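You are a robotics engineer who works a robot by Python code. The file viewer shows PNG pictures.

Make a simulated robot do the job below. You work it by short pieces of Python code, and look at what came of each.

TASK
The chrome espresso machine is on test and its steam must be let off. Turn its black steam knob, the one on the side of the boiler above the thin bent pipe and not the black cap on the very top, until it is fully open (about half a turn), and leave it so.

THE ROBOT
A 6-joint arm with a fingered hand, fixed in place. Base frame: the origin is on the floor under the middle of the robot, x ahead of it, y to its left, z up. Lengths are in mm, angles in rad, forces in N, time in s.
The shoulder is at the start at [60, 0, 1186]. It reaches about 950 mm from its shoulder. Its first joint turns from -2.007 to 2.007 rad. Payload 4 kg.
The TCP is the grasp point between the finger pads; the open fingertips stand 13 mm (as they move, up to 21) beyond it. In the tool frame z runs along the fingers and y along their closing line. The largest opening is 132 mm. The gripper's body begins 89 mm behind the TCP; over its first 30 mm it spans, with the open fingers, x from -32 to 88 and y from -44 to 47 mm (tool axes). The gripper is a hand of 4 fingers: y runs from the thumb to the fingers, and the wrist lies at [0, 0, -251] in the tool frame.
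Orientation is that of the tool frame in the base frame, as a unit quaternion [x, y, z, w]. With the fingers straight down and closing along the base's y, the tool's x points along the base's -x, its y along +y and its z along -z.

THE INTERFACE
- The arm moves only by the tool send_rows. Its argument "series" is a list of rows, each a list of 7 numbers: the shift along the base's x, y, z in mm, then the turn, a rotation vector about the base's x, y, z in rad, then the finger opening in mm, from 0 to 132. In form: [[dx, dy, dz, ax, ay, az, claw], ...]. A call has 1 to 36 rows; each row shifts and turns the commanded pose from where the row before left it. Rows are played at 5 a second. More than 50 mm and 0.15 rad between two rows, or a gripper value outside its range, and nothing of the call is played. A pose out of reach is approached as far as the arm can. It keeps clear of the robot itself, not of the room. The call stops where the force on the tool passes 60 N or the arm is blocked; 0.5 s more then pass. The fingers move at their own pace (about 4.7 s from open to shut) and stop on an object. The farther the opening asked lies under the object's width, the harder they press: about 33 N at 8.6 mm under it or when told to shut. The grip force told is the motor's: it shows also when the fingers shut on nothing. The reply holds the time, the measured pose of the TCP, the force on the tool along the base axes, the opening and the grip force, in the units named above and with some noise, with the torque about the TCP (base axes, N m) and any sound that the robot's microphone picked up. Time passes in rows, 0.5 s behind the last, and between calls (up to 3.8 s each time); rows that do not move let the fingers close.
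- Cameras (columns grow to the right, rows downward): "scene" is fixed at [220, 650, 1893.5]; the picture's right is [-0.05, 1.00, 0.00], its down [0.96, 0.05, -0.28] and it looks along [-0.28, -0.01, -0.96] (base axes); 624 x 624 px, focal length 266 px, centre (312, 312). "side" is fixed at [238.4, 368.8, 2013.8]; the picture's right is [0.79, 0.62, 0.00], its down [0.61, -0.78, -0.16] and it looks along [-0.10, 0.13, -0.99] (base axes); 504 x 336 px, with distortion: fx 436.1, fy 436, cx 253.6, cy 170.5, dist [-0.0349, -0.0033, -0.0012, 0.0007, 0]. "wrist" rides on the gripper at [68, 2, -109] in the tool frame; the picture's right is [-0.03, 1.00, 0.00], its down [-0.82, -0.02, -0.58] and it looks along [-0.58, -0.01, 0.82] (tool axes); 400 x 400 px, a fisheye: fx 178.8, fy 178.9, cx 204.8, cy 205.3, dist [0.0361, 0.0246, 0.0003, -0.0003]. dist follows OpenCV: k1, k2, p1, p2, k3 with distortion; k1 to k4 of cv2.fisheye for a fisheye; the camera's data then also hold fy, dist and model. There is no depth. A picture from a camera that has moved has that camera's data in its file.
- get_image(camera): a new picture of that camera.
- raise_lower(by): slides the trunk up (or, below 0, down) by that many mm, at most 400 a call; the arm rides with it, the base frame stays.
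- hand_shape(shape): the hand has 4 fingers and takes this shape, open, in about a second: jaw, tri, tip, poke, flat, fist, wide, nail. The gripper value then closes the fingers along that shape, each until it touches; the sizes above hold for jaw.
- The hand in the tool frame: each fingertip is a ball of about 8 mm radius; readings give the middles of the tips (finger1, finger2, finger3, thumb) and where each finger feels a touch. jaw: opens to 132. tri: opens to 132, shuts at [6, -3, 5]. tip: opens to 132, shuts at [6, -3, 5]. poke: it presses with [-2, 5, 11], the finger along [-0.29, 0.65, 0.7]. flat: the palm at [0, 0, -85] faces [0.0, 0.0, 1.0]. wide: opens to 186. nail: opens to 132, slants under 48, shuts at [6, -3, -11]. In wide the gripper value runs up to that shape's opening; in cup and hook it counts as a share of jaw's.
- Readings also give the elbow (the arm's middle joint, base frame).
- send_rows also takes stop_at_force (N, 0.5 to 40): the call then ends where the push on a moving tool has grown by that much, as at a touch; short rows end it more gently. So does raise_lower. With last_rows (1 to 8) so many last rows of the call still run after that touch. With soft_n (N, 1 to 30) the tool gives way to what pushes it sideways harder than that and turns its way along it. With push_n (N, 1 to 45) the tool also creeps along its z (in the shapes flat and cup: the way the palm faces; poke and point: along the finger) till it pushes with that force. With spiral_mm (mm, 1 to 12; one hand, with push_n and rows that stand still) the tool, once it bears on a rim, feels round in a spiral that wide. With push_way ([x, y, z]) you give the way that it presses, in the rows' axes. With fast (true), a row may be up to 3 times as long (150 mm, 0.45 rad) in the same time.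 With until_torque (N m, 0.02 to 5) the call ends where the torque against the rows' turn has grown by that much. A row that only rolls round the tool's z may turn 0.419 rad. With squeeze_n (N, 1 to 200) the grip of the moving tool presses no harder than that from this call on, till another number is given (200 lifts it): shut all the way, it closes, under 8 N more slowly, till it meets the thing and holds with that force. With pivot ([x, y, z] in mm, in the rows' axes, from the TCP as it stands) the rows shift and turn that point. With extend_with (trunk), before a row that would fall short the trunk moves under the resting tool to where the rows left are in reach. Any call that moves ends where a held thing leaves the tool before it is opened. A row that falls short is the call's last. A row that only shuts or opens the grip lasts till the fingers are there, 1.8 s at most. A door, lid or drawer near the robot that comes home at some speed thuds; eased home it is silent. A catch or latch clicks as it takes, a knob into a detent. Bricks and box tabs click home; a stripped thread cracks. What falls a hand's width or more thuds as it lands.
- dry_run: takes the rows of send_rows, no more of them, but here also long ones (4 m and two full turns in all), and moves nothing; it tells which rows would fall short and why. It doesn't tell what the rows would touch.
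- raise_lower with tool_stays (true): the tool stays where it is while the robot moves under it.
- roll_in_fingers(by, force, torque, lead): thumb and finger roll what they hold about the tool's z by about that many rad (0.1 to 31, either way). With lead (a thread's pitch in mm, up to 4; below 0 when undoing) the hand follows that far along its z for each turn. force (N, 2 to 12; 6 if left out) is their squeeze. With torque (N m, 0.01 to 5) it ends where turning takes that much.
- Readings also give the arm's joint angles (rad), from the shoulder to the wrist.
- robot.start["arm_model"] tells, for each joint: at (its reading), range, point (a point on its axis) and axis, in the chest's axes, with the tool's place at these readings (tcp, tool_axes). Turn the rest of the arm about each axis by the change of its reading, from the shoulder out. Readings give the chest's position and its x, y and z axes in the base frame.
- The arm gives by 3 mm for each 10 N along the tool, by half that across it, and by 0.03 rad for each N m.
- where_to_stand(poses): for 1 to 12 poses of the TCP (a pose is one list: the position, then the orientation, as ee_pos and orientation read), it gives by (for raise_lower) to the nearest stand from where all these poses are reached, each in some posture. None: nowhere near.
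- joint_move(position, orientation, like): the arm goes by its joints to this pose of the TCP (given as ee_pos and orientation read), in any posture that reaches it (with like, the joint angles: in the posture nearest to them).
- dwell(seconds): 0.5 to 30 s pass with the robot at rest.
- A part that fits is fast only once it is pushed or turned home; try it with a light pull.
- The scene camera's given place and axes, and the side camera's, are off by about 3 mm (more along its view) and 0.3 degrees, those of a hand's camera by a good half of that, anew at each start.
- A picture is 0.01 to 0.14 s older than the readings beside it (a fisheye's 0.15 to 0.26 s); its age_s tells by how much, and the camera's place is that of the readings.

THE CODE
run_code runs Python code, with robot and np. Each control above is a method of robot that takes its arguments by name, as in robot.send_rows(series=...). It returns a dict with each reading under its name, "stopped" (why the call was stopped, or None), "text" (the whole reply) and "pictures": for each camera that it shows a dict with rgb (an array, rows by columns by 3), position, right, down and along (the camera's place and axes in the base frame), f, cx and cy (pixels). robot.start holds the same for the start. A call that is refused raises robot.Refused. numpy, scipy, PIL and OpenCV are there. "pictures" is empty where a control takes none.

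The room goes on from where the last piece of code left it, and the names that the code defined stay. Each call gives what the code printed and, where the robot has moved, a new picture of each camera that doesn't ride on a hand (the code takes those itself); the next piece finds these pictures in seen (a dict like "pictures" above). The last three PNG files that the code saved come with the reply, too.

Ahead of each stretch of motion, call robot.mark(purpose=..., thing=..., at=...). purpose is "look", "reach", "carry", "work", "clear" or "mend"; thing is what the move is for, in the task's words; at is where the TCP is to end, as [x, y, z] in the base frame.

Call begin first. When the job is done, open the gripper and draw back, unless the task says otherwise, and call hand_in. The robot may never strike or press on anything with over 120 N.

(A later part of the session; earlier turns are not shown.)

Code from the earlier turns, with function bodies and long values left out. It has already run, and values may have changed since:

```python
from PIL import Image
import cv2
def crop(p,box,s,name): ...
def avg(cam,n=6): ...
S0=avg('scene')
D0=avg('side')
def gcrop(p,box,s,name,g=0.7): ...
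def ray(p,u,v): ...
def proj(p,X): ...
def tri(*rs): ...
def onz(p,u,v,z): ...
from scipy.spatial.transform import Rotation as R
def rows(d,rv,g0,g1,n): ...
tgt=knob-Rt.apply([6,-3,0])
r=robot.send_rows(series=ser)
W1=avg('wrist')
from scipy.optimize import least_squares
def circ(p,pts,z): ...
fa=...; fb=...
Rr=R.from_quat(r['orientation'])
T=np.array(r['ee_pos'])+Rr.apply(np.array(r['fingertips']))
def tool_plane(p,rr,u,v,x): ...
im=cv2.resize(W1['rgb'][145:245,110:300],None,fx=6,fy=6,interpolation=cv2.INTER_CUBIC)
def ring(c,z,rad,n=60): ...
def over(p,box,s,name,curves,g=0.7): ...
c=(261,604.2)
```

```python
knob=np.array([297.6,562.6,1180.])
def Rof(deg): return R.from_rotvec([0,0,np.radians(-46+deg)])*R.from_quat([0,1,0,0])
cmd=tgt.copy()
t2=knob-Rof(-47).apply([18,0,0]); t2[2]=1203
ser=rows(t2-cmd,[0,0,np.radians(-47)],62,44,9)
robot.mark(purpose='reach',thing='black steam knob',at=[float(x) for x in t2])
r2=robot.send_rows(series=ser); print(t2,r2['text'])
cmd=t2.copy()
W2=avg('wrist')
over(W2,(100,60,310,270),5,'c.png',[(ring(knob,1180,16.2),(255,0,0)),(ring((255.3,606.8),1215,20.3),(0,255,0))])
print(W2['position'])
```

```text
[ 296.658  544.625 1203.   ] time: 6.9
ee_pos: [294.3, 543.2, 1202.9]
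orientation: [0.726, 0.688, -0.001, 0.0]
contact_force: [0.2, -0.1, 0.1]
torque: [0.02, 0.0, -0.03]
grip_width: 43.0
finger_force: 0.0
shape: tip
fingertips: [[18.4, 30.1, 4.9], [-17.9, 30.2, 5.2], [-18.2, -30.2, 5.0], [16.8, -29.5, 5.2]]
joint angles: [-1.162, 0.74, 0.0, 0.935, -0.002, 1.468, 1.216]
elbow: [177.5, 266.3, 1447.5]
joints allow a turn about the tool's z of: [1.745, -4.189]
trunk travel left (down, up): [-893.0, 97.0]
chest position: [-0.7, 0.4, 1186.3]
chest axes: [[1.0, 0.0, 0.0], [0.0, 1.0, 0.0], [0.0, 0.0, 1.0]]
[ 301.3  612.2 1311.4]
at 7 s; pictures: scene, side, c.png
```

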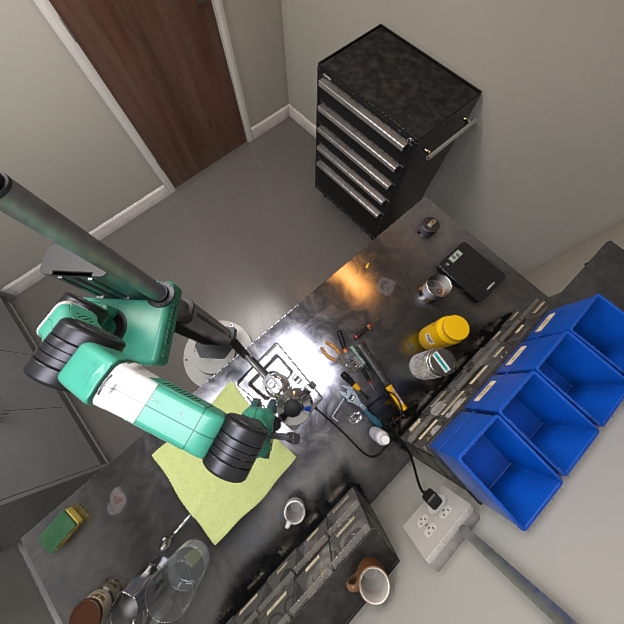

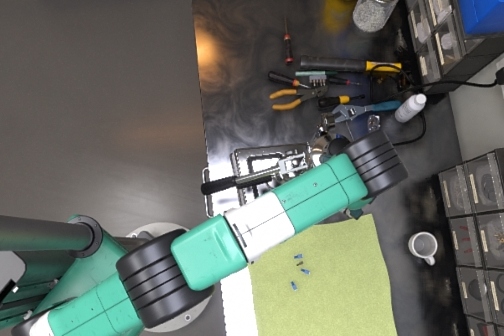

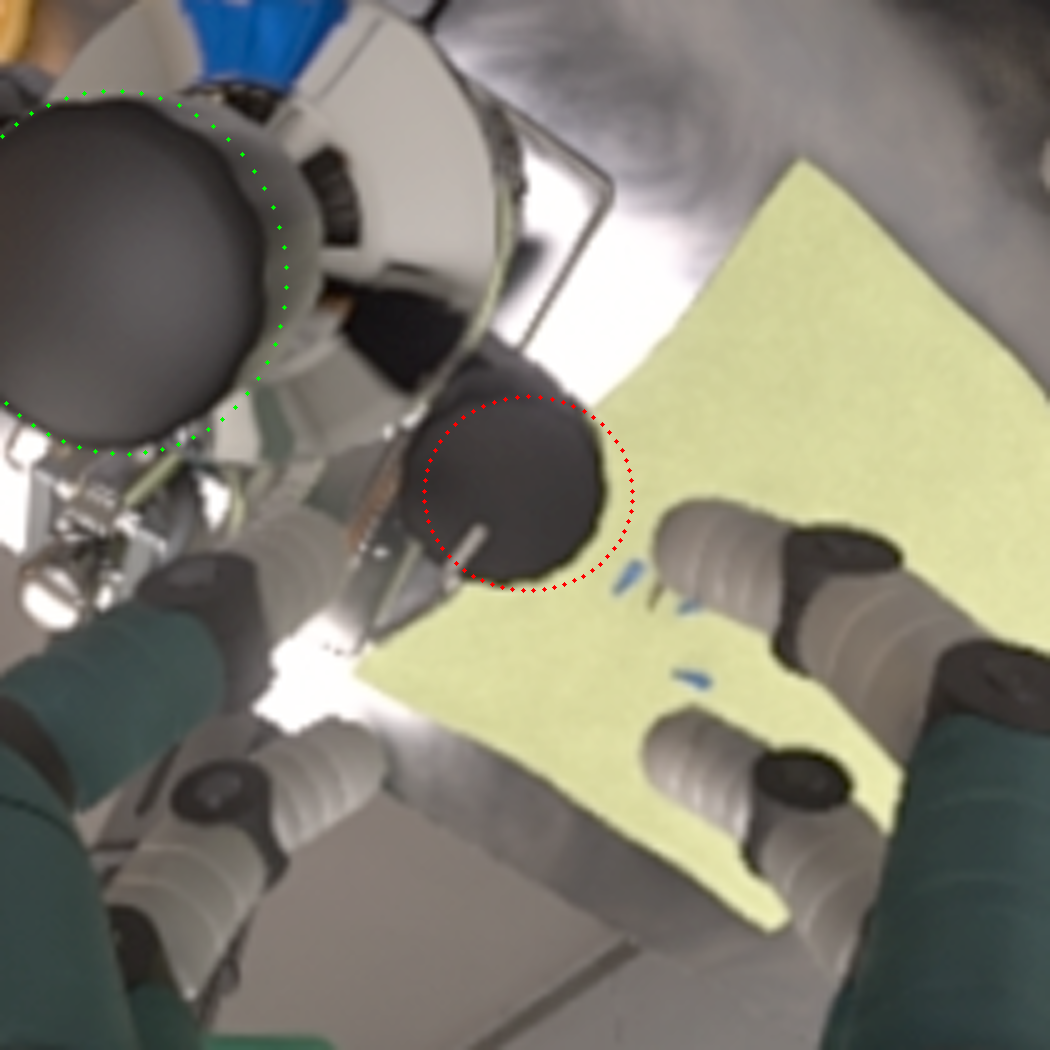

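```python
f5=lambda L:[(100+a/5-.5,60+b/5-.5) for a,b in L]
f6=lambda L:[(110+a/6-.5,145+b/6-.5) for a,b in L]
k1=fb([(178,520),(440,778),(712,520),(440,280),(255,705),(630,712)])
k2=f5([(608,487),(505,585),(401,487),(580,555),(432,555),(578,420)])
m1=fb([(275,567)]);m2=f5([(467,548)])
c1=fa([(208,378),(605,378),(407,182),(420,574)]);c2=f5([(268,275),(110,98),(105,450),(225,160),(220,400)])
tp1=f6([(803,152),(865,89),(284,170),(225,108),(779,396),(835,339),(328,408),(272,350)])
tp2=f5([(653,552),(712,497),(351,560),(295,502),(643,755),(695,706),(388,768),(338,718)])
def corr(p,deg,x):
    Rr=Rof(deg); q=dict(p); dR=R.from_rotvec(Rr.apply(x[3:6]))
    q['position']=p['position']+Rr.apply(x[:3])
    for k in ('right','down','along'): q[k]=dR.apply(p[k])
    return q
def res(x):
    out=list(x[:3]/2.0*0.4)+list(x[3:6]/0.004*0.4)
    for p,deg,kk,mm,cc,tp,h in ((W1,0,k1,m1,c1,tp1,39),(W2,-47,k2,m2,c2,tp2,30)):
        q=corr(p,deg,x)
        out+=[np.linalg.norm(onz(q,u,v,x[8])[:2]-x[6:8])-x[9] for u,v in kk]
        out+=[np.linalg.norm(onz(q,u,v,x[12])[:2]-x[10:12])-x[13] for u,v in cc]
        out+=list(onz(q,*mm[0],x[8])[:2]-x[14:16])
        tcp=p['position']-Rof(deg).apply([68,2,-109])
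        for i,(u,v) in enumerate(tp):
            t=tcp+Rof(deg).apply([[18,h,5],[18,-h,5],[-18,h,5],[-18,-h,5]][i//2])
            o,d=ray(q,u,v); out.append(np.linalg.norm(np.cross(t-o,d))-x[16])
    return out
s=least_squares(res,np.r_[np.zeros(6),knob,16.2,255,606,1215,20.3,290,555,8])
print(s.x,np.abs(s.fun).max()); CX=s.x.copy()
print('tcp now',W2['position']-Rof(-47).apply([68,2,-109]),cmd, 'before',W1['position']-Rof(0).apply([68,2,-109]),tgt)
q=corr(W2,-47,CX)
over(q,(160,115,240,195),12,'c.png',[(ring(CX[6:8],CX[8],CX[9]),(255,0,0)),(ring(CX[6:8],CX[8]-20,CX[9]),(0,255,0))],0.5)
```

```text
[   1.646    2.762    1.079   -0.002    0.      -0.001  297.023  564.71
 1177.516   16.246  254.41   608.436 1209.297   20.738  290.31   555.955
    8.807] 1.2612937181544375
tcp now [ 295.744  544.398 1202.4  ] [ 296.658  544.625 1203.   ] before [ 305.998  559.896 1261.7  ] [ 307.826  558.768 1262.   ]
at 7 s; pictures: c.png
```

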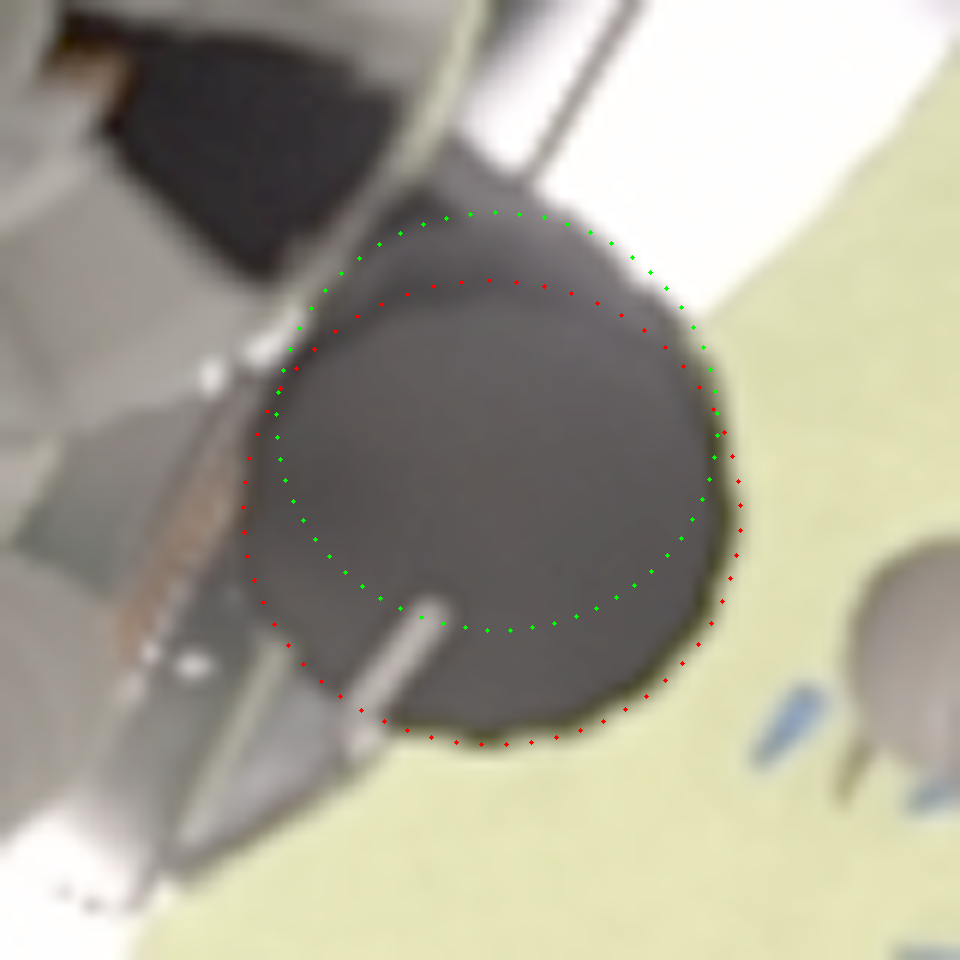

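```python
knob=np.array([297.0,564.2,1177.5]); OFF=np.array([0.9,0.2,0.5])
t3=knob-Rof(-47).apply([18,0,0]); t3[2]=1175.5; t3+=OFF
robot.mark(purpose='reach',thing='black steam knob',at=[float(x) for x in t3])
r3=robot.send_rows(series=rows(t3-cmd,[0,0,0],44,44,6),stop_at_force=5); print(t3,r3['text'])
if not r3['stopped'] and np.linalg.norm(r3['contact_force'])<3:
    cmd=t3.copy()
    r4=robot.send_rows(series=[[0,0,0,0,0,0,24]]*3,squeeze_n=16); print(r4['text'])
W3=avg('wrist',3)
over(corr(W3,-47,CX),(100,60,310,270),5,'c.png',[(ring(knob,1177.5,16.2),(255,0,0))])
print(W3['position']-Rof(-47).apply([68,2,-109]))
```

```text
[ 296.958  546.425 1176.   ] time: 8.6
ee_pos: [297.2, 543.9, 1177.0]
orientation: [0.725, 0.688, -0.001, 0.0]
contact_force: [-0.7, -0.2, -0.4]
torque: [0.0, 0.02, 0.03]
grip_width: 43.2
finger_force: 0.1
shape: tip
fingertips: [[18.4, 30.1, 4.9], [-17.9, 30.2, 5.2], [-18.2, -30.2, 5.0], [16.8, -29.5, 5.2]]
joint angles: [-1.161, 0.749, 0.0, 1.005, -0.002, 1.391, 1.215]
elbow: [180.1, 265.8, 1446.6]
joints allow a turn about the tool's z of: [1.745, -4.189]
trunk travel left (down, up): [-893.0, 97.0]
chest position: [-0.7, 0.3, 1186.3]
chest axes: [[1.0, 0.0, 0.0], [0.0, 1.0, 0.0001], [0.0, -0.0001, 1.0]]
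time: 10.4
ee_pos: [296.8, 543.9, 1176.6]
orientation: [0.725, 0.688, -0.001, 0.0]
contact_force: [-1.3, -0.3, 0.4]
mean force: [-0.44, -0.31, 0.04]
torque: [0.02, 0.01, -0.03]
grip_width: 25.0
finger_force: 7.6
shape: tip
fingertips: [[17.9, 22.5, 5.2], [-17.2, 7.5, 0.3], [-18.1, -7.5, 0.7], [18.3, -23.1, 4.8]]
touch: [[19.3, 17.2, 5.8], -, -, [19.2, -17.1, 5.2]]
joint angles: [-1.162, 0.75, 0.0, 1.005, -0.002, 1.391, 1.213]
elbow: [180.1, 265.8, 1446.6]
joints allow a turn about the tool's z of: [1.745, -4.189]
trunk travel left (down, up): [-893.0, 97.0]
chest position: [-0.8, 0.4, 1186.3]
chest axes: [[1.0, 0.0, 0.0001], [0.0, 1.0, 0.0], [-0.0001, 0.0, 1.0]]
[ 297.844  545.998 1176.1  ]
at 10 s; pictures: scene, side, c.png
```

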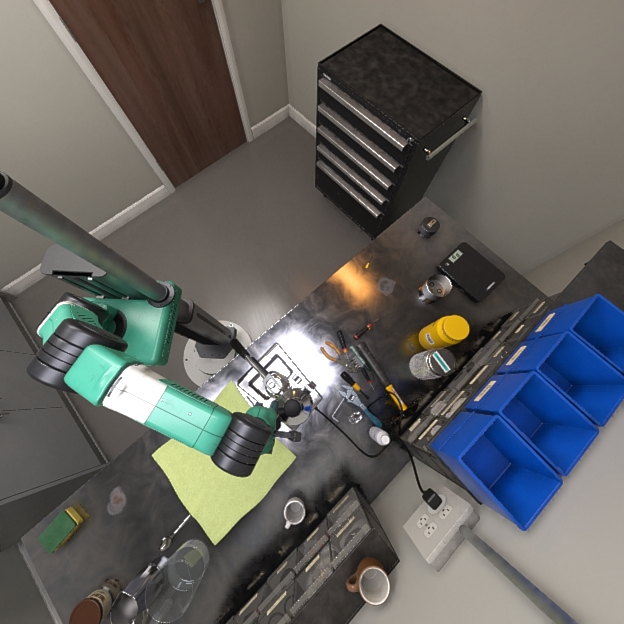

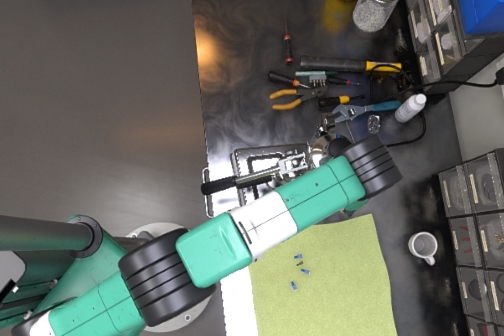

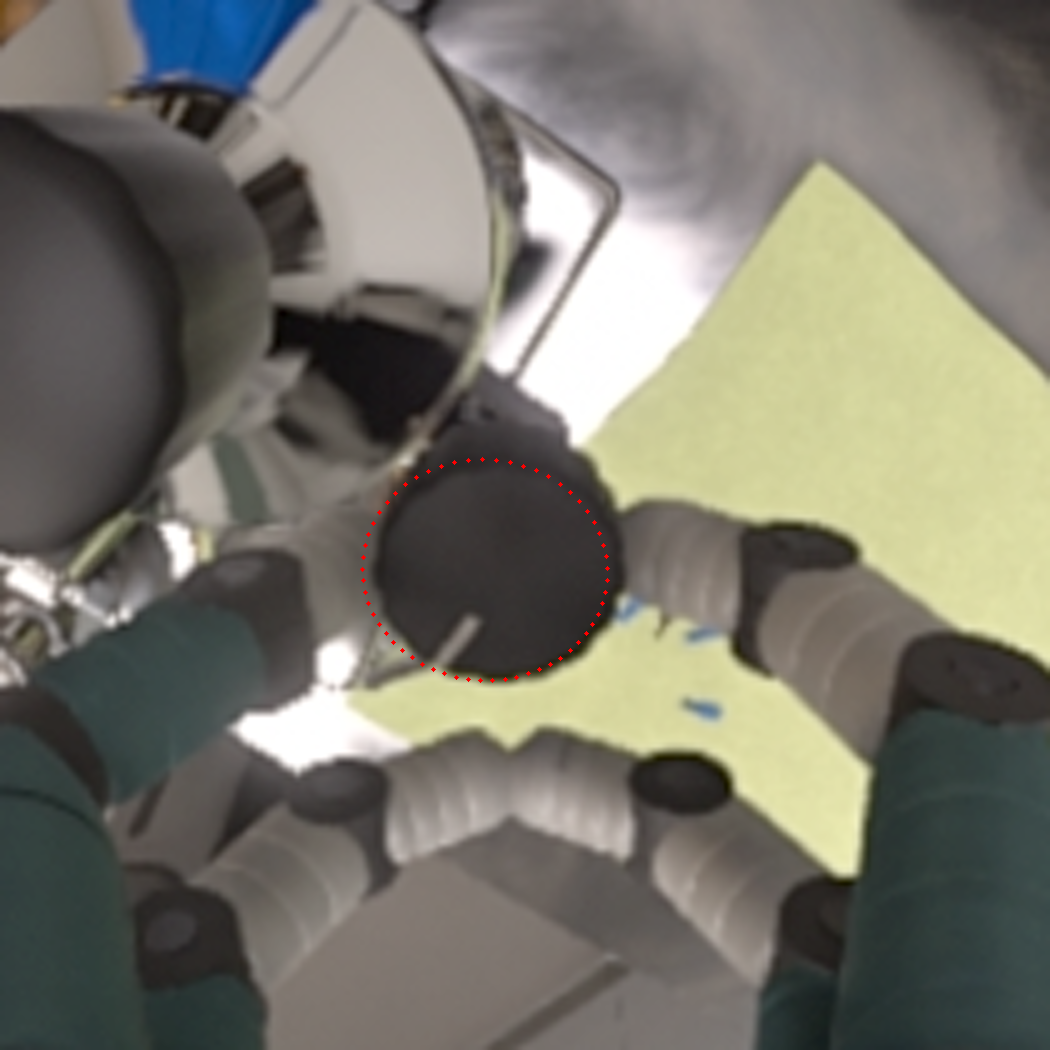

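```python
def yawof(rr):
    x=R.from_quat(rr['orientation']).apply([1,0,0]); return (np.degrees(np.arctan2(x[1],x[0]))%360)-134
def markang(p,deg):
    q=corr(p,deg,CX); g=p['rgb'].astype(np.float32).mean(2); best=[]
    A=np.radians(np.arange(0,360,1.0))
    for a in A:
        rr=np.linspace(7,13,7); uv=proj(q,np.c_[knob[0]+rr*np.cos(a),knob[1]+rr*np.sin(a),np.full(7,knob[2])]).astype(np.float32)
        best.append(cv2.remap(g,uv[None,:,0],uv[None,:,1],cv2.INTER_LINEAR).mean())
    return int(np.argmax(best))
print('mark before',markang(W1,0),markang(W2,-47),markang(W3,-47))
piv=Rof(-47).apply([18.5,0,0]); PV=cmd+piv
end=PV-Rof(48).apply([18.5,0,0])
robot.mark(purpose='work',thing='black steam knob',at=[float(x) for x in end])
r5=robot.send_rows(series=rows([0,0,0],[0,0,np.radians(95)],20,20,17),pivot=[float(x) for x in piv],until_torque=0.3,stop_at_force=10)
print(r5['text']); y5=yawof(r5)
W4=avg('wrist',3); print('yaw',y5,'mark',markang(W4,y5))
over(corr(W4,y5,CX),(100,60,310,270),5,'c.png',[(ring(knob,1177.5,16.2),(255,0,0))])
```

```text
mark before 232 231 244
time: 14.3
ee_pos: [316.0, 564.1, 1176.2]
orientation: [-0.018, 1.0, 0.0, 0.0]
contact_force: [3.1, 1.2, -0.3]
torque: [0.01, -0.01, -0.1]
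grip_width: 23.0
finger_force: 11.5
shape: tip
fingertips: [[18.2, 23.0, 5.4], [-17.6, 5.6, 1.4], [-17.9, -6.1, 0.8], [17.9, -22.3, 6.4]]
touch: [[17.8, 16.1, 4.6], -, -, [18.8, -16.8, 5.4]]
joint angles: [-1.145, 0.85, 0.0, 0.805, 0.0, 1.489, -0.461]
elbow: [191.1, 288.7, 1413.2]
joints allow a turn about the tool's z of: [3.316, -2.443]
trunk travel left (down, up): [-893.0, 97.0]
chest position: [-0.3, 0.4, 1186.3]
chest axes: [[1.0, 0.0, -0.0004], [0.0, 1.0, 0.0], [0.0004, 0.0, 1.0]]
yaw 48.0624253397759 mark 338
at 14 s; pictures: scene, side, c.png
```

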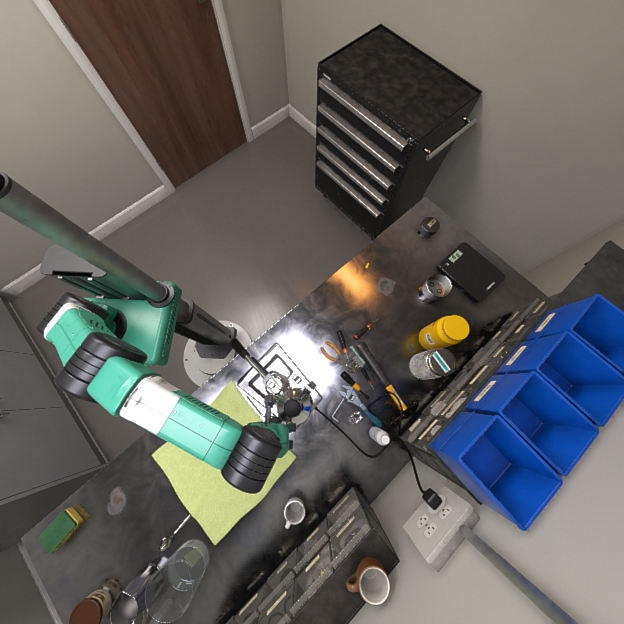

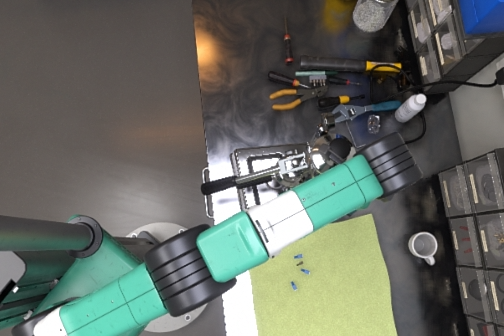

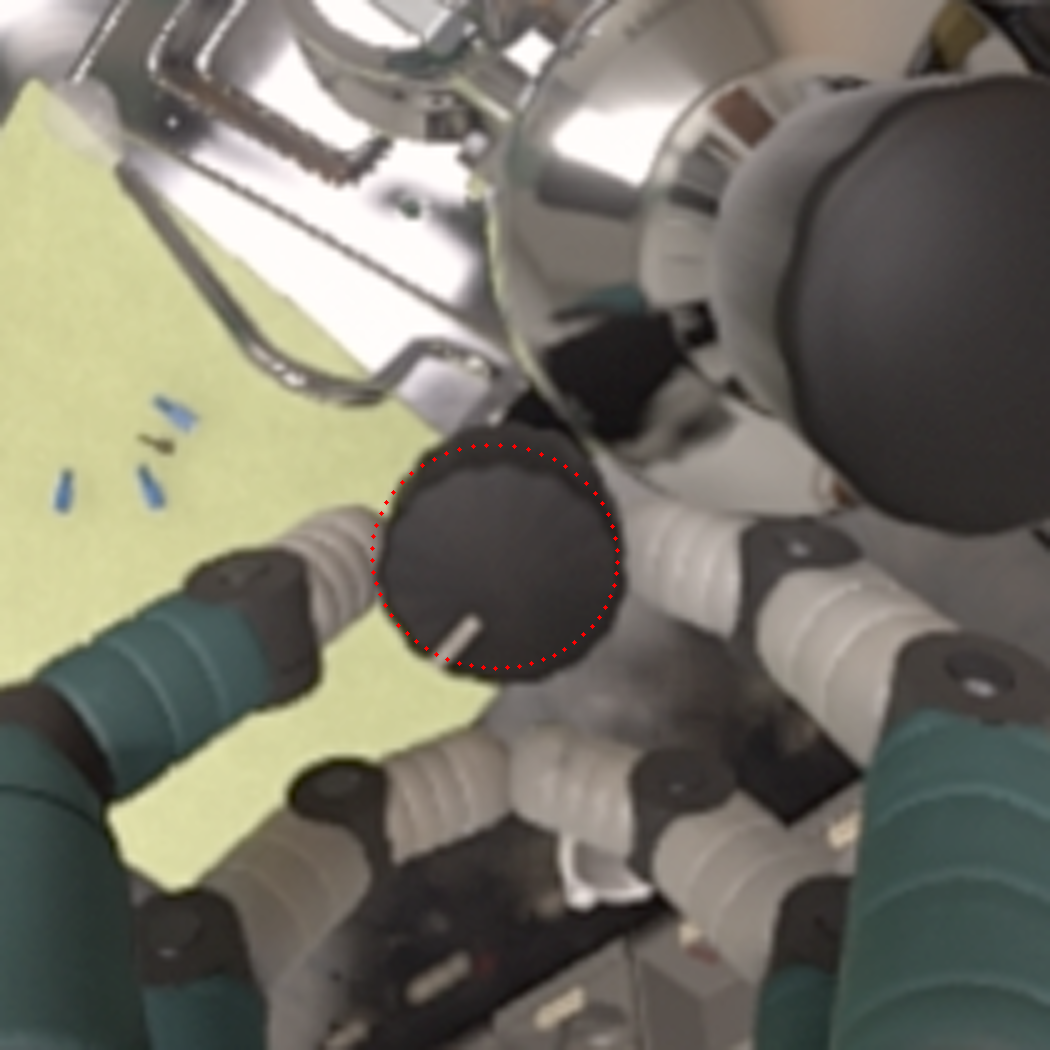

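```python
piv=Rof(48).apply([18.5,0,0])
sh=np.array([0.2,-0.3,0]); PV=PV+sh
end=PV-Rof(-48).apply([18.5,0,0])
robot.mark(purpose='reach',thing='black steam knob',at=[float(x) for x in end])
ser=[[0,0,0,0,0,0,44]]+rows(sh,[0,0,np.radians(-96)],44,44,17)
r6=robot.send_rows(series=ser,pivot=[float(x) for x in piv],stop_at_force=8); print(r6['text'])
if not r6['stopped'] and np.linalg.norm(r6['contact_force'])<3:
    r7=robot.send_rows(series=[[0,0,0,0,0,0,20]]*2); print(r7['text'])
else: r7=r6
y7=yawof(r7); W5=avg('wrist',3); knob[:2]=[298.6,564.0]
print('yaw',y7,'mark',markang(W5,y7),'first',markang(W3,-47))
over(corr(W5,y7,CX),(100,60,310,270),5,'c.png',[(ring(knob,1177.5,16.2),(255,0,0))])
```

```text
time: 18.8
ee_pos: [294.9, 545.3, 1175.4]
orientation: [0.731, 0.682, 0.0, 0.002]
contact_force: [0.1, -0.3, -0.8]
torque: [0.01, 0.01, 0.01]
grip_width: 43.6
finger_force: 0.1
shape: tip
fingertips: [[18.1, 31.3, 4.3], [-17.5, 30.3, 5.8], [-17.0, -28.7, 5.2], [17.6, -29.6, 5.1]]
joint angles: [-1.164, 0.747, 0.0, 1.009, -0.002, 1.386, 1.232]
elbow: [177.4, 269.0, 1446.2]
joints allow a turn about the tool's z of: [1.745, -4.189]
trunk travel left (down, up): [-893.0, 97.0]
chest position: [-0.8, 0.4, 1186.3]
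chest axes: [[1.0, 0.0, 0.0001], [0.0, 1.0, 0.0], [-0.0001, 0.0, 1.0]]
time: 19.8
ee_pos: [294.9, 545.2, 1174.9]
orientation: [0.731, 0.682, -0.001, 0.001]
contact_force: [0.1, 0.6, 0.1]
mean force: [-0.11, -0.05, 0.16]
torque: [0.01, 0.05, -0.05]
grip_width: 24.2
finger_force: 15.9
shape: tip
fingertips: [[18.7, 23.3, 4.7], [-18.6, 5.1, 0.2], [-17.7, -7.3, 0.9], [19.5, -21.4, 4.8]]
touch: [[19.1, 19.1, 4.6], -, -, [18.4, -17.2, 5.1]]
joint angles: [-1.164, 0.749, 0.0, 1.011, -0.002, 1.386, 1.232]
elbow: [173.5, 270.0, 1446.9]
joints allow a turn about the tool's z of: [1.745, -4.189]
trunk travel left (down, up): [-893.0, 97.0]
chest position: [-0.7, 0.4, 1186.3]
chest axes: [[1.0, 0.0, 0.0], [0.0, 1.0, 0.0], [0.0, 0.0, 1.0]]
yaw -47.972221122140624 mark 312 first 236
at 20 s; pictures: scene, side, c.png
```

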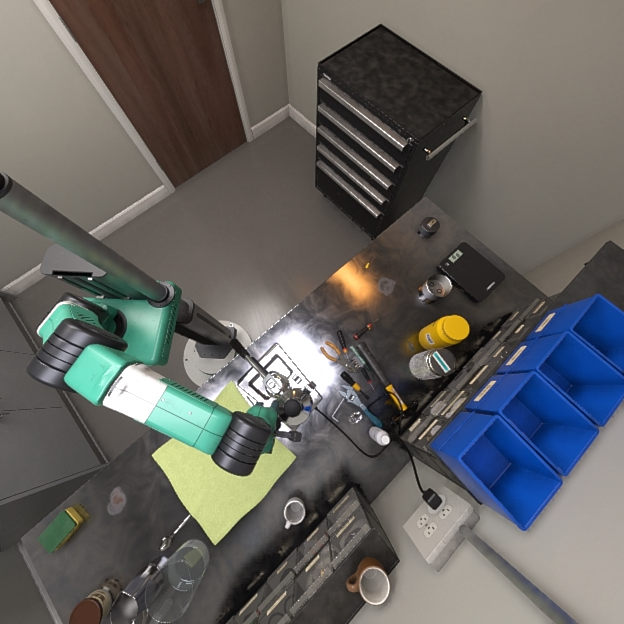

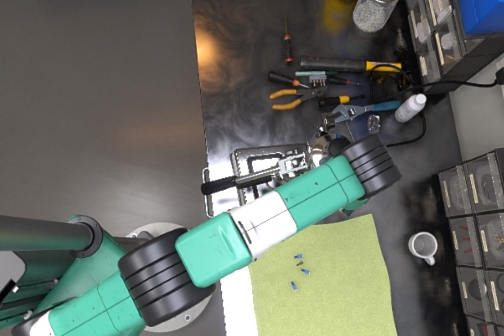

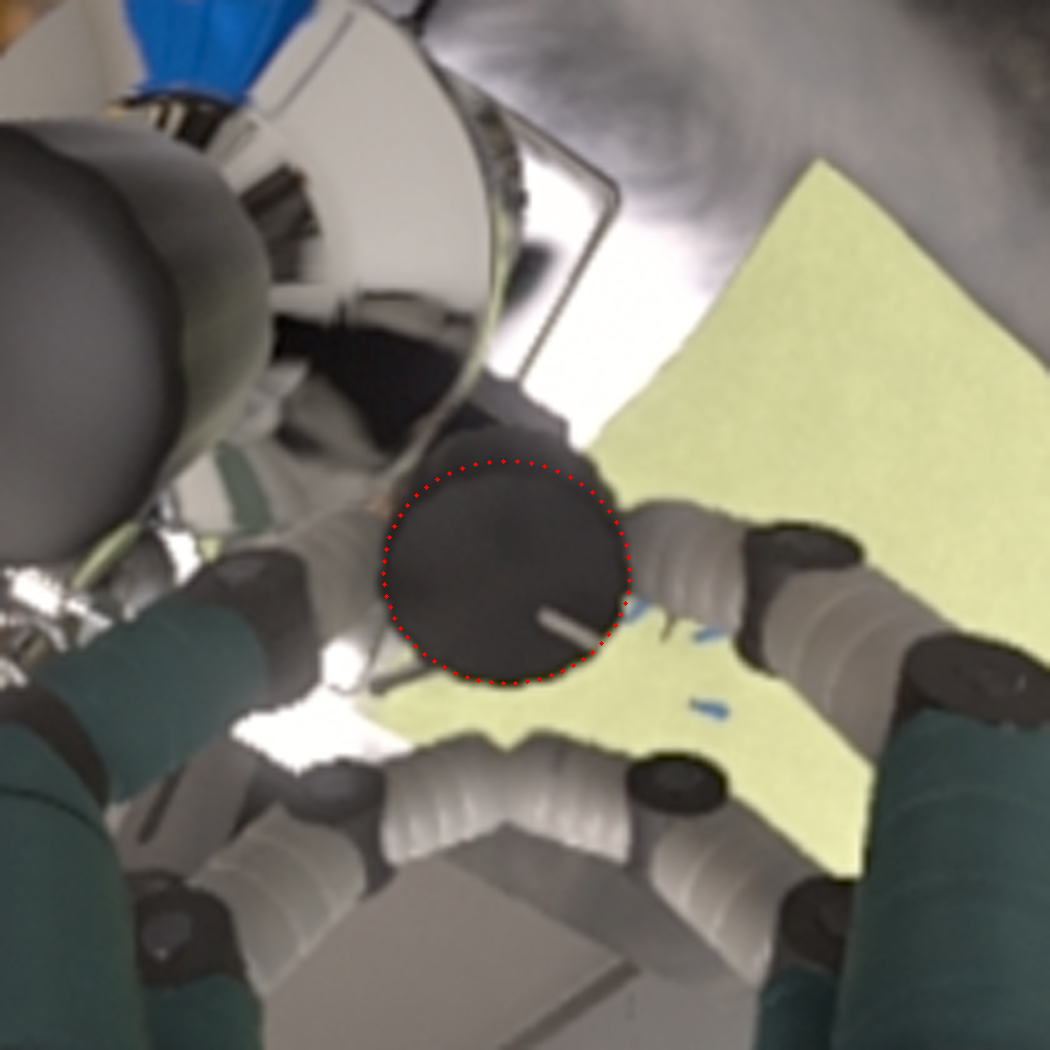

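```python
piv=Rof(-48).apply([18.0,0.5,0])
end=PV-Rof(40).apply([18.0,0,0])
robot.mark(purpose='work',thing='black steam knob',at=[float(x) for x in end])
st=[2,4,6,8,8,8,8,8,7,6,5,4,3,3,3,3,3,3,3,3]; print(sum(st))
ser=[[0,0,0,0,0,float(np.radians(a)),20] for a in st]
r8=robot.send_rows(series=ser,pivot=[float(x) for x in piv],until_torque=0.27,stop_at_force=10)
print(r8['text']); y8=yawof(r8)
W6=avg('wrist',3); knob[2]=1183.5
print('yaw',y8,'marks',markang(W1,0),markang(W3,-47),markang(W4,y5),markang(W5,y7),markang(W6,y8))
over(corr(W6,y8,CX),(80,50,310,270),4,'c.png',[(ring(knob,1177.5,16.2),(255,0,0))])
```

```text
98
time: 24.2
ee_pos: [314.2, 564.5, 1175.7]
orientation: [-0.032, 1.0, 0.001, 0.001]
contact_force: [0.4, 0.5, 1.3]
torque: [-0.01, -0.03, -0.2]
grip_width: 23.1
finger_force: 11.8
shape: tip
fingertips: [[18.7, 23.3, 4.7], [-18.2, 5.2, -0.6], [-18.2, -7.1, 0.7], [19.5, -21.4, 4.8]]
touch: [[18.1, 17.5, 5.5], -, -, [19.4, -16.1, 5.3]]
joint angles: [-1.148, 0.845, 0.0, 0.817, -0.003, 1.48, -0.485]
elbow: [190.5, 288.3, 1417.2]
joints allow a turn about the tool's z of: [3.491, -2.443]
trunk travel left (down, up): [-893.0, 97.0]
chest position: [-0.5, 0.4, 1186.3]
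chest axes: [[1.0, 0.0, -0.0002], [0.0, 1.0, 0.0], [0.0002, 0.0, 1.0]]
yaw 49.66556477173583 marks 214 228 325 326 66
at 24 s; pictures: scene, side, c.png
```

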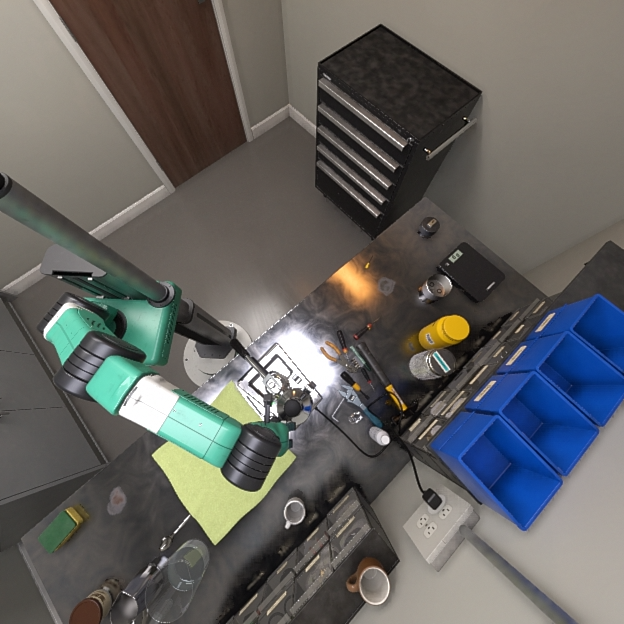

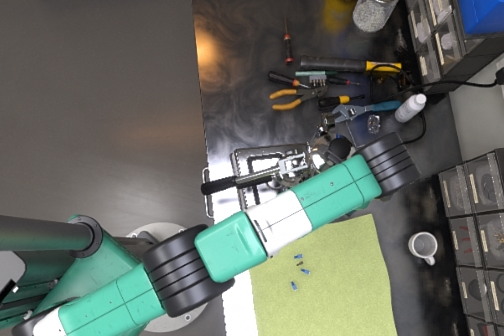

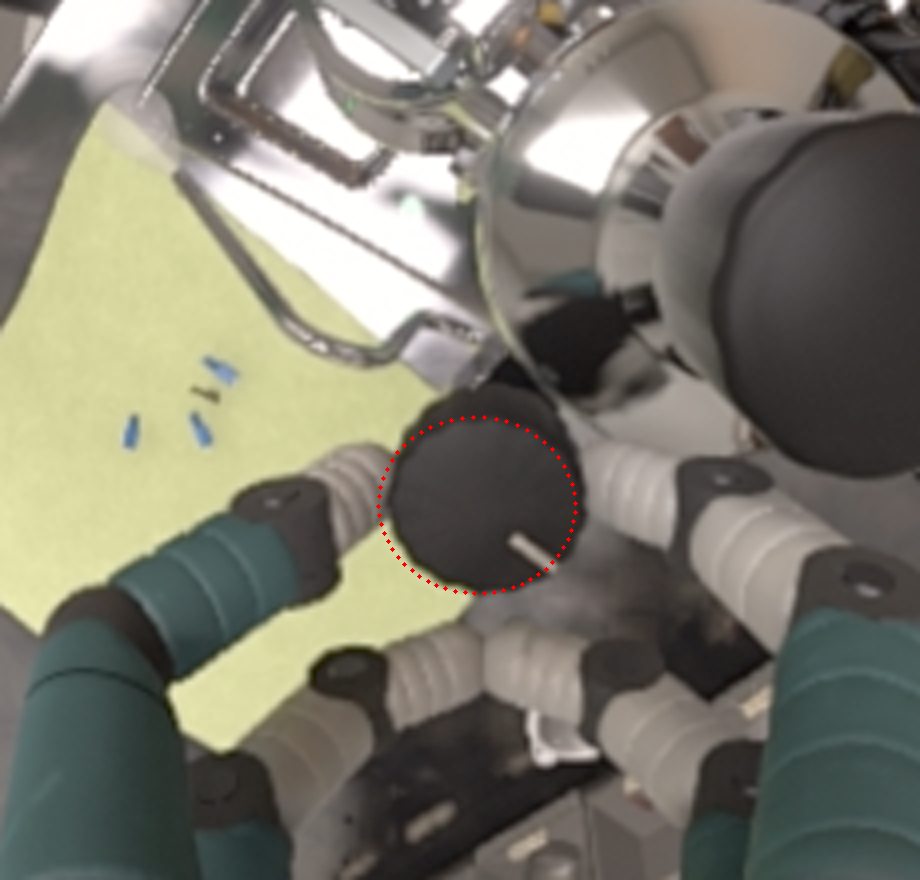

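```python
def topview(p,deg,z=1183.5,half=22,s=10):
    q=corr(p,deg,CX); g=np.arange(-half,half,1/s); X,Y=np.meshgrid(g,-g)
    uv=proj(q,np.c_[knob[0]+X.ravel(),knob[1]+Y.ravel(),np.full(X.size,z)]).astype(np.float32).reshape(*X.shape,2)
    return cv2.remap(p['rgb'],uv[...,0],uv[...,1],cv2.INTER_CUBIC),X,Y
def markdir(p,deg):
    im,X,Y=topview(p,deg); a=np.radians(markang(p,deg)); g=im.astype(float).mean(2)
    c=8.5*np.array([np.cos(a),np.sin(a)]); 
    for _ in range(3):
        u=(X-c[0])*np.cos(a)+(Y-c[1])*np.sin(a); v=-(X-c[0])*np.sin(a)+(Y-c[1])*np.cos(a)
        us=np.arange(-1.5,3.1,0.5); vs=[]
        for uu in us:
            m=(abs(u-uu)<0.3)&(abs(v)<3); w=np.clip(g[m]-(g[m].min()*0.6+g[m].max()*0.4),0,None); vs.append((w*v[m]).sum()/w.sum())
        k,b=np.polyfit(us,vs,1); c=c+b*np.array([-np.sin(a),np.cos(a)]); a+=np.arctan(k)
    return round(np.degrees(a)%360,1),im
out=[markdir(p,d) for p,d in ((W3,-47),(W4,y5),(W5,y7),(W6,y8))]
print([o[0] for o in out])
Image.fromarray(np.vstack([np.hstack([o[1] for o in out[:2]]),np.hstack([o[1] for o in out[2:]])])).point(lambda v:255*(v/255)**0.6).save('a.png')
```

```text
[np.float64(228.6), np.float64(320.6), np.float64(324.3), np.float64(51.7)]
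at 24 s; pictures: a.png
```

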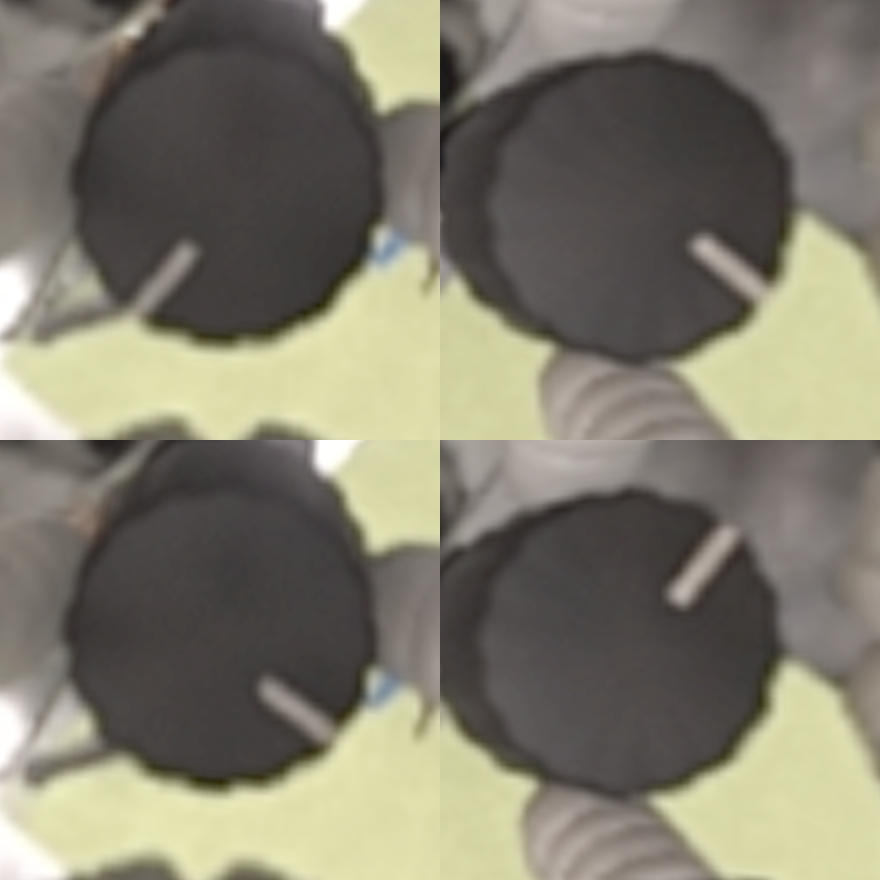

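```python
n=10; t=np.linspace(0,1,n+1); s=t*t*(3-2*t)
lat=np.clip((s-0.2)/0.8,0,1)**1.5
path=np.c_[15*lat,-110*lat,140*s]
end=np.array(r8['ee_pos'])+path[-1]
ser=[[0,0,0,0,0,0,44]]+[[*map(float,d),0,0,0,float(44+36*l)] for d,l in zip(np.diff(path,axis=0),np.clip((s[1:]-0.4)/0.6,0,1))]
robot.mark(purpose='clear',thing='black steam knob',at=[float(x) for x in end])
r9=robot.send_rows(series=ser); print(r9['text'])
S1=avg('scene');D1=avg('side');W7=avg('wrist',3)
def cr(p,b,s): return cv2.resize(p['rgb'][b[1]:b[3],b[0]:b[2]],None,fx=s,fy=s,interpolation=cv2.INTER_CUBIC)
Image.fromarray(np.hstack([cr(p,(225,330,335,445),6) for p in (S0,S1)])).save('a.png')
Image.fromarray(np.hstack([cr(p,(220,100,380,240),4) for p in (D0,D1)])).save('b.png')
gcrop(W7,(0,0,400,400),2.5,'c.png')
```

```text
time: 27.7
ee_pos: [328.9, 452.7, 1316.5]
orientation: [-0.034, 0.999, 0.0, 0.002]
contact_force: [0.6, 0.0, 0.3]
torque: [0.02, 0.03, 0.03]
grip_width: 79.5
finger_force: 0.1
shape: tip
fingertips: [[18.4, 47.6, 5.7], [-17.5, 48.4, 4.9], [-17.3, -48.1, 4.9], [18.0, -46.8, 6.2]]
joint angles: [-1.037, 0.534, 0.0, 0.944, -0.003, 1.662, -0.602]
elbow: [175.2, 198.9, 1504.8]
joints allow a turn about the tool's z of: [3.491, -2.269]
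trunk travel left (down, up): [-893.0, 97.0]
chest position: [-0.8, 0.4, 1186.3]
chest axes: [[1.0, 0.0, 0.0001], [0.0, 1.0, 0.0], [-0.0001, 0.0, 1.0]]
at 28 s; pictures: scene, side, a.png, b.png, c.png
```

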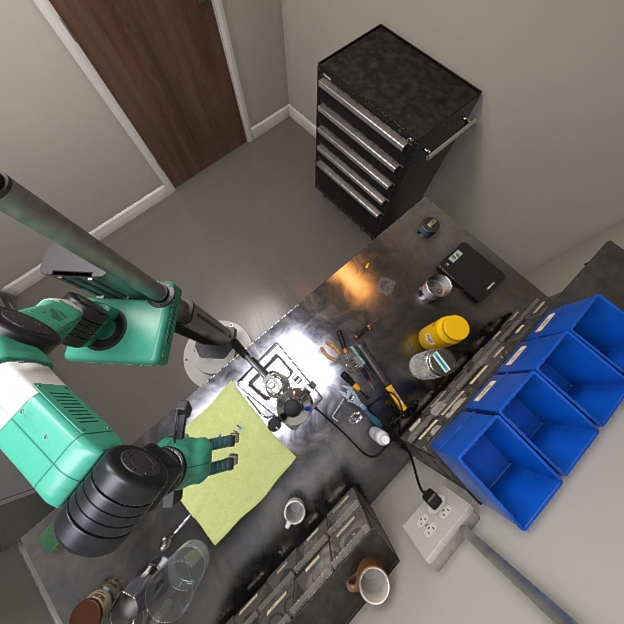

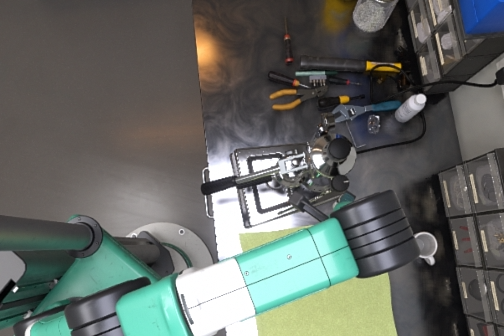

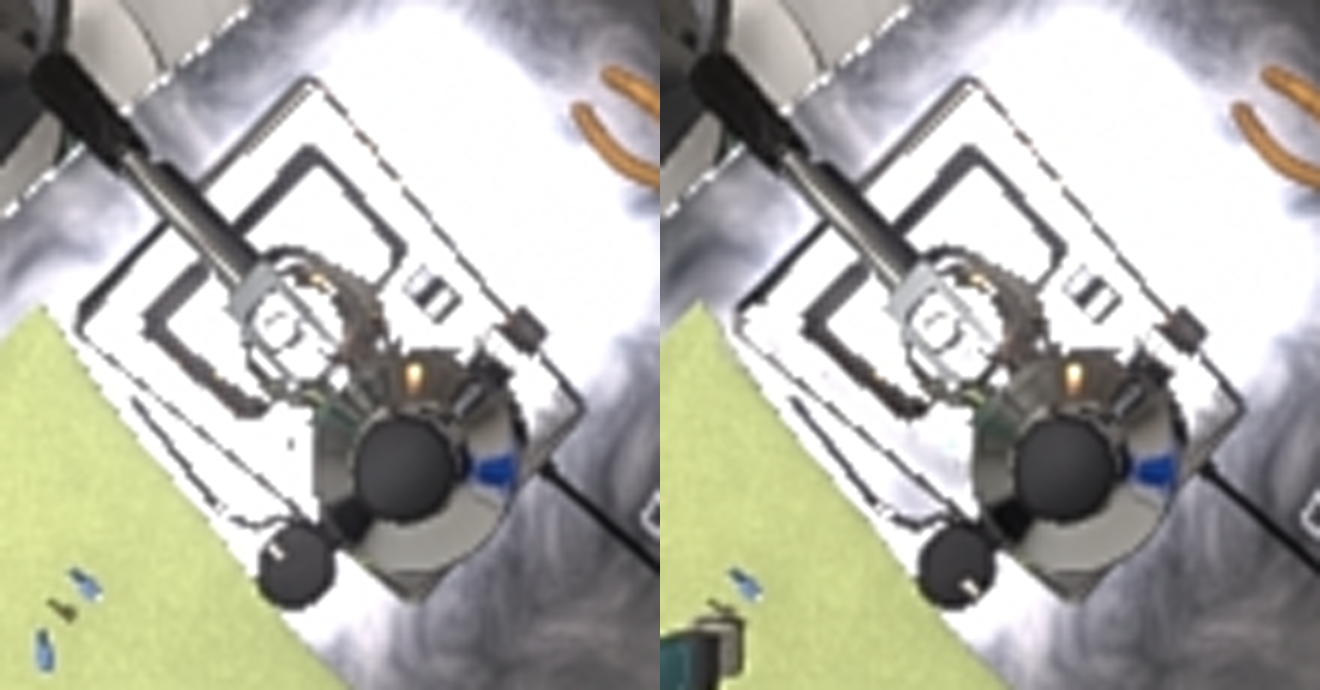

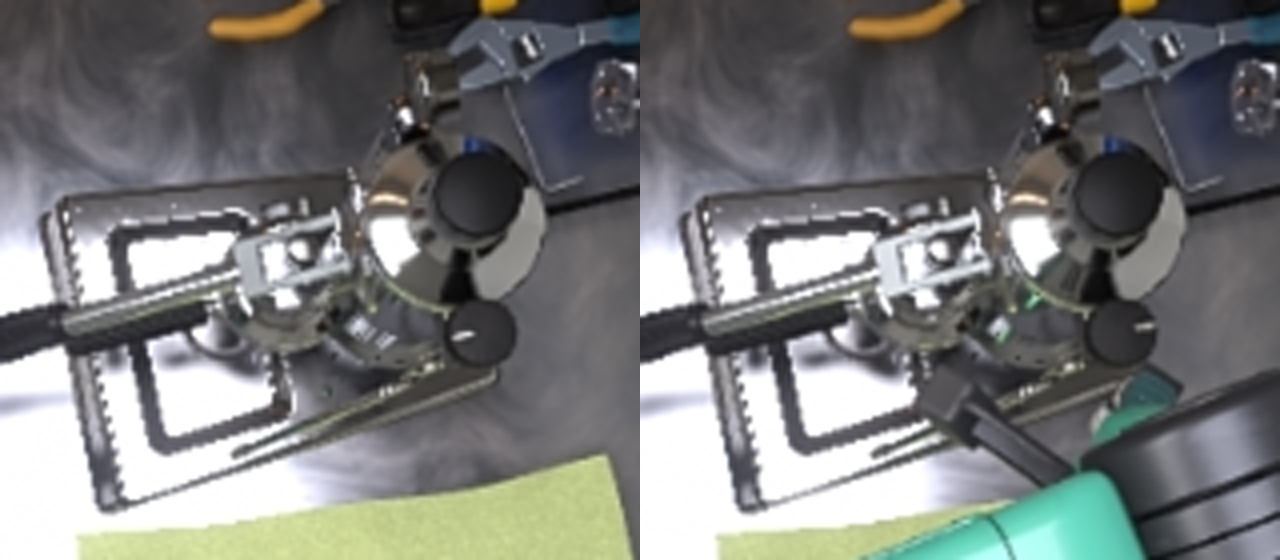

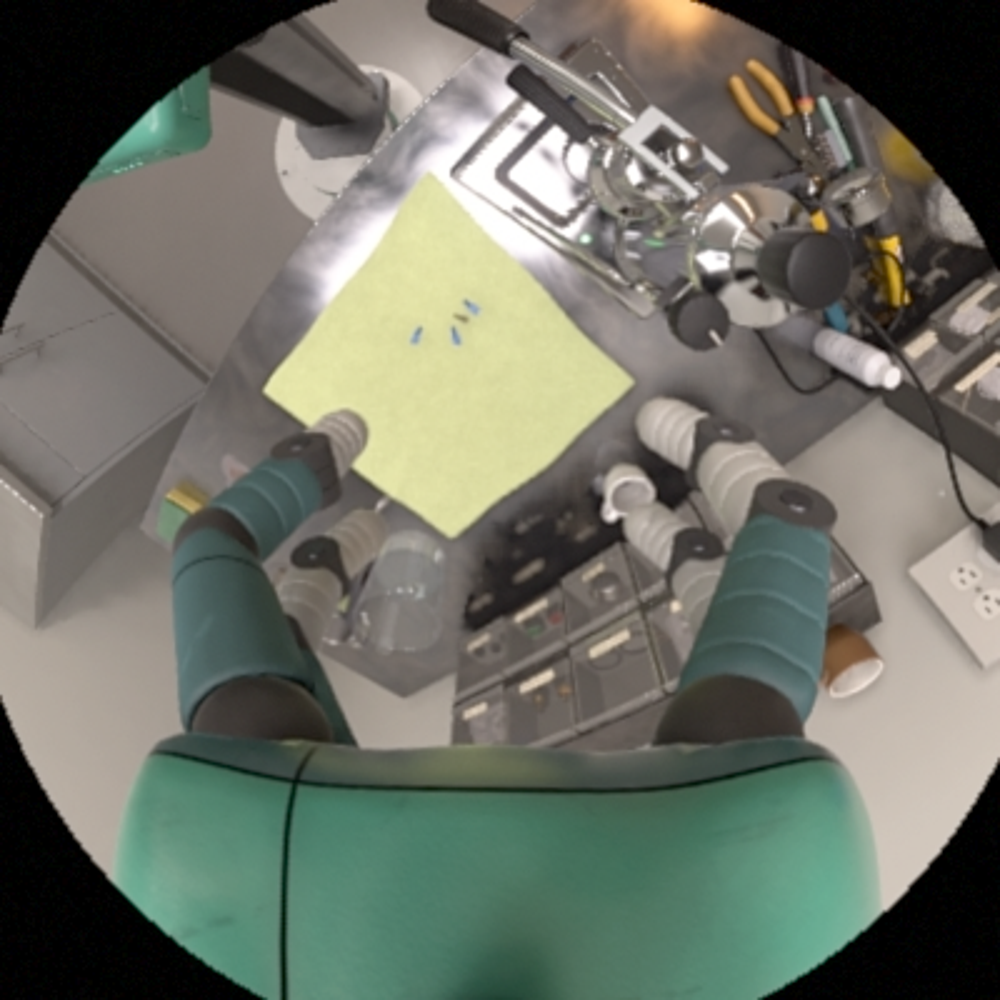

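Request:
hand_in()

```text
Handed in.
```

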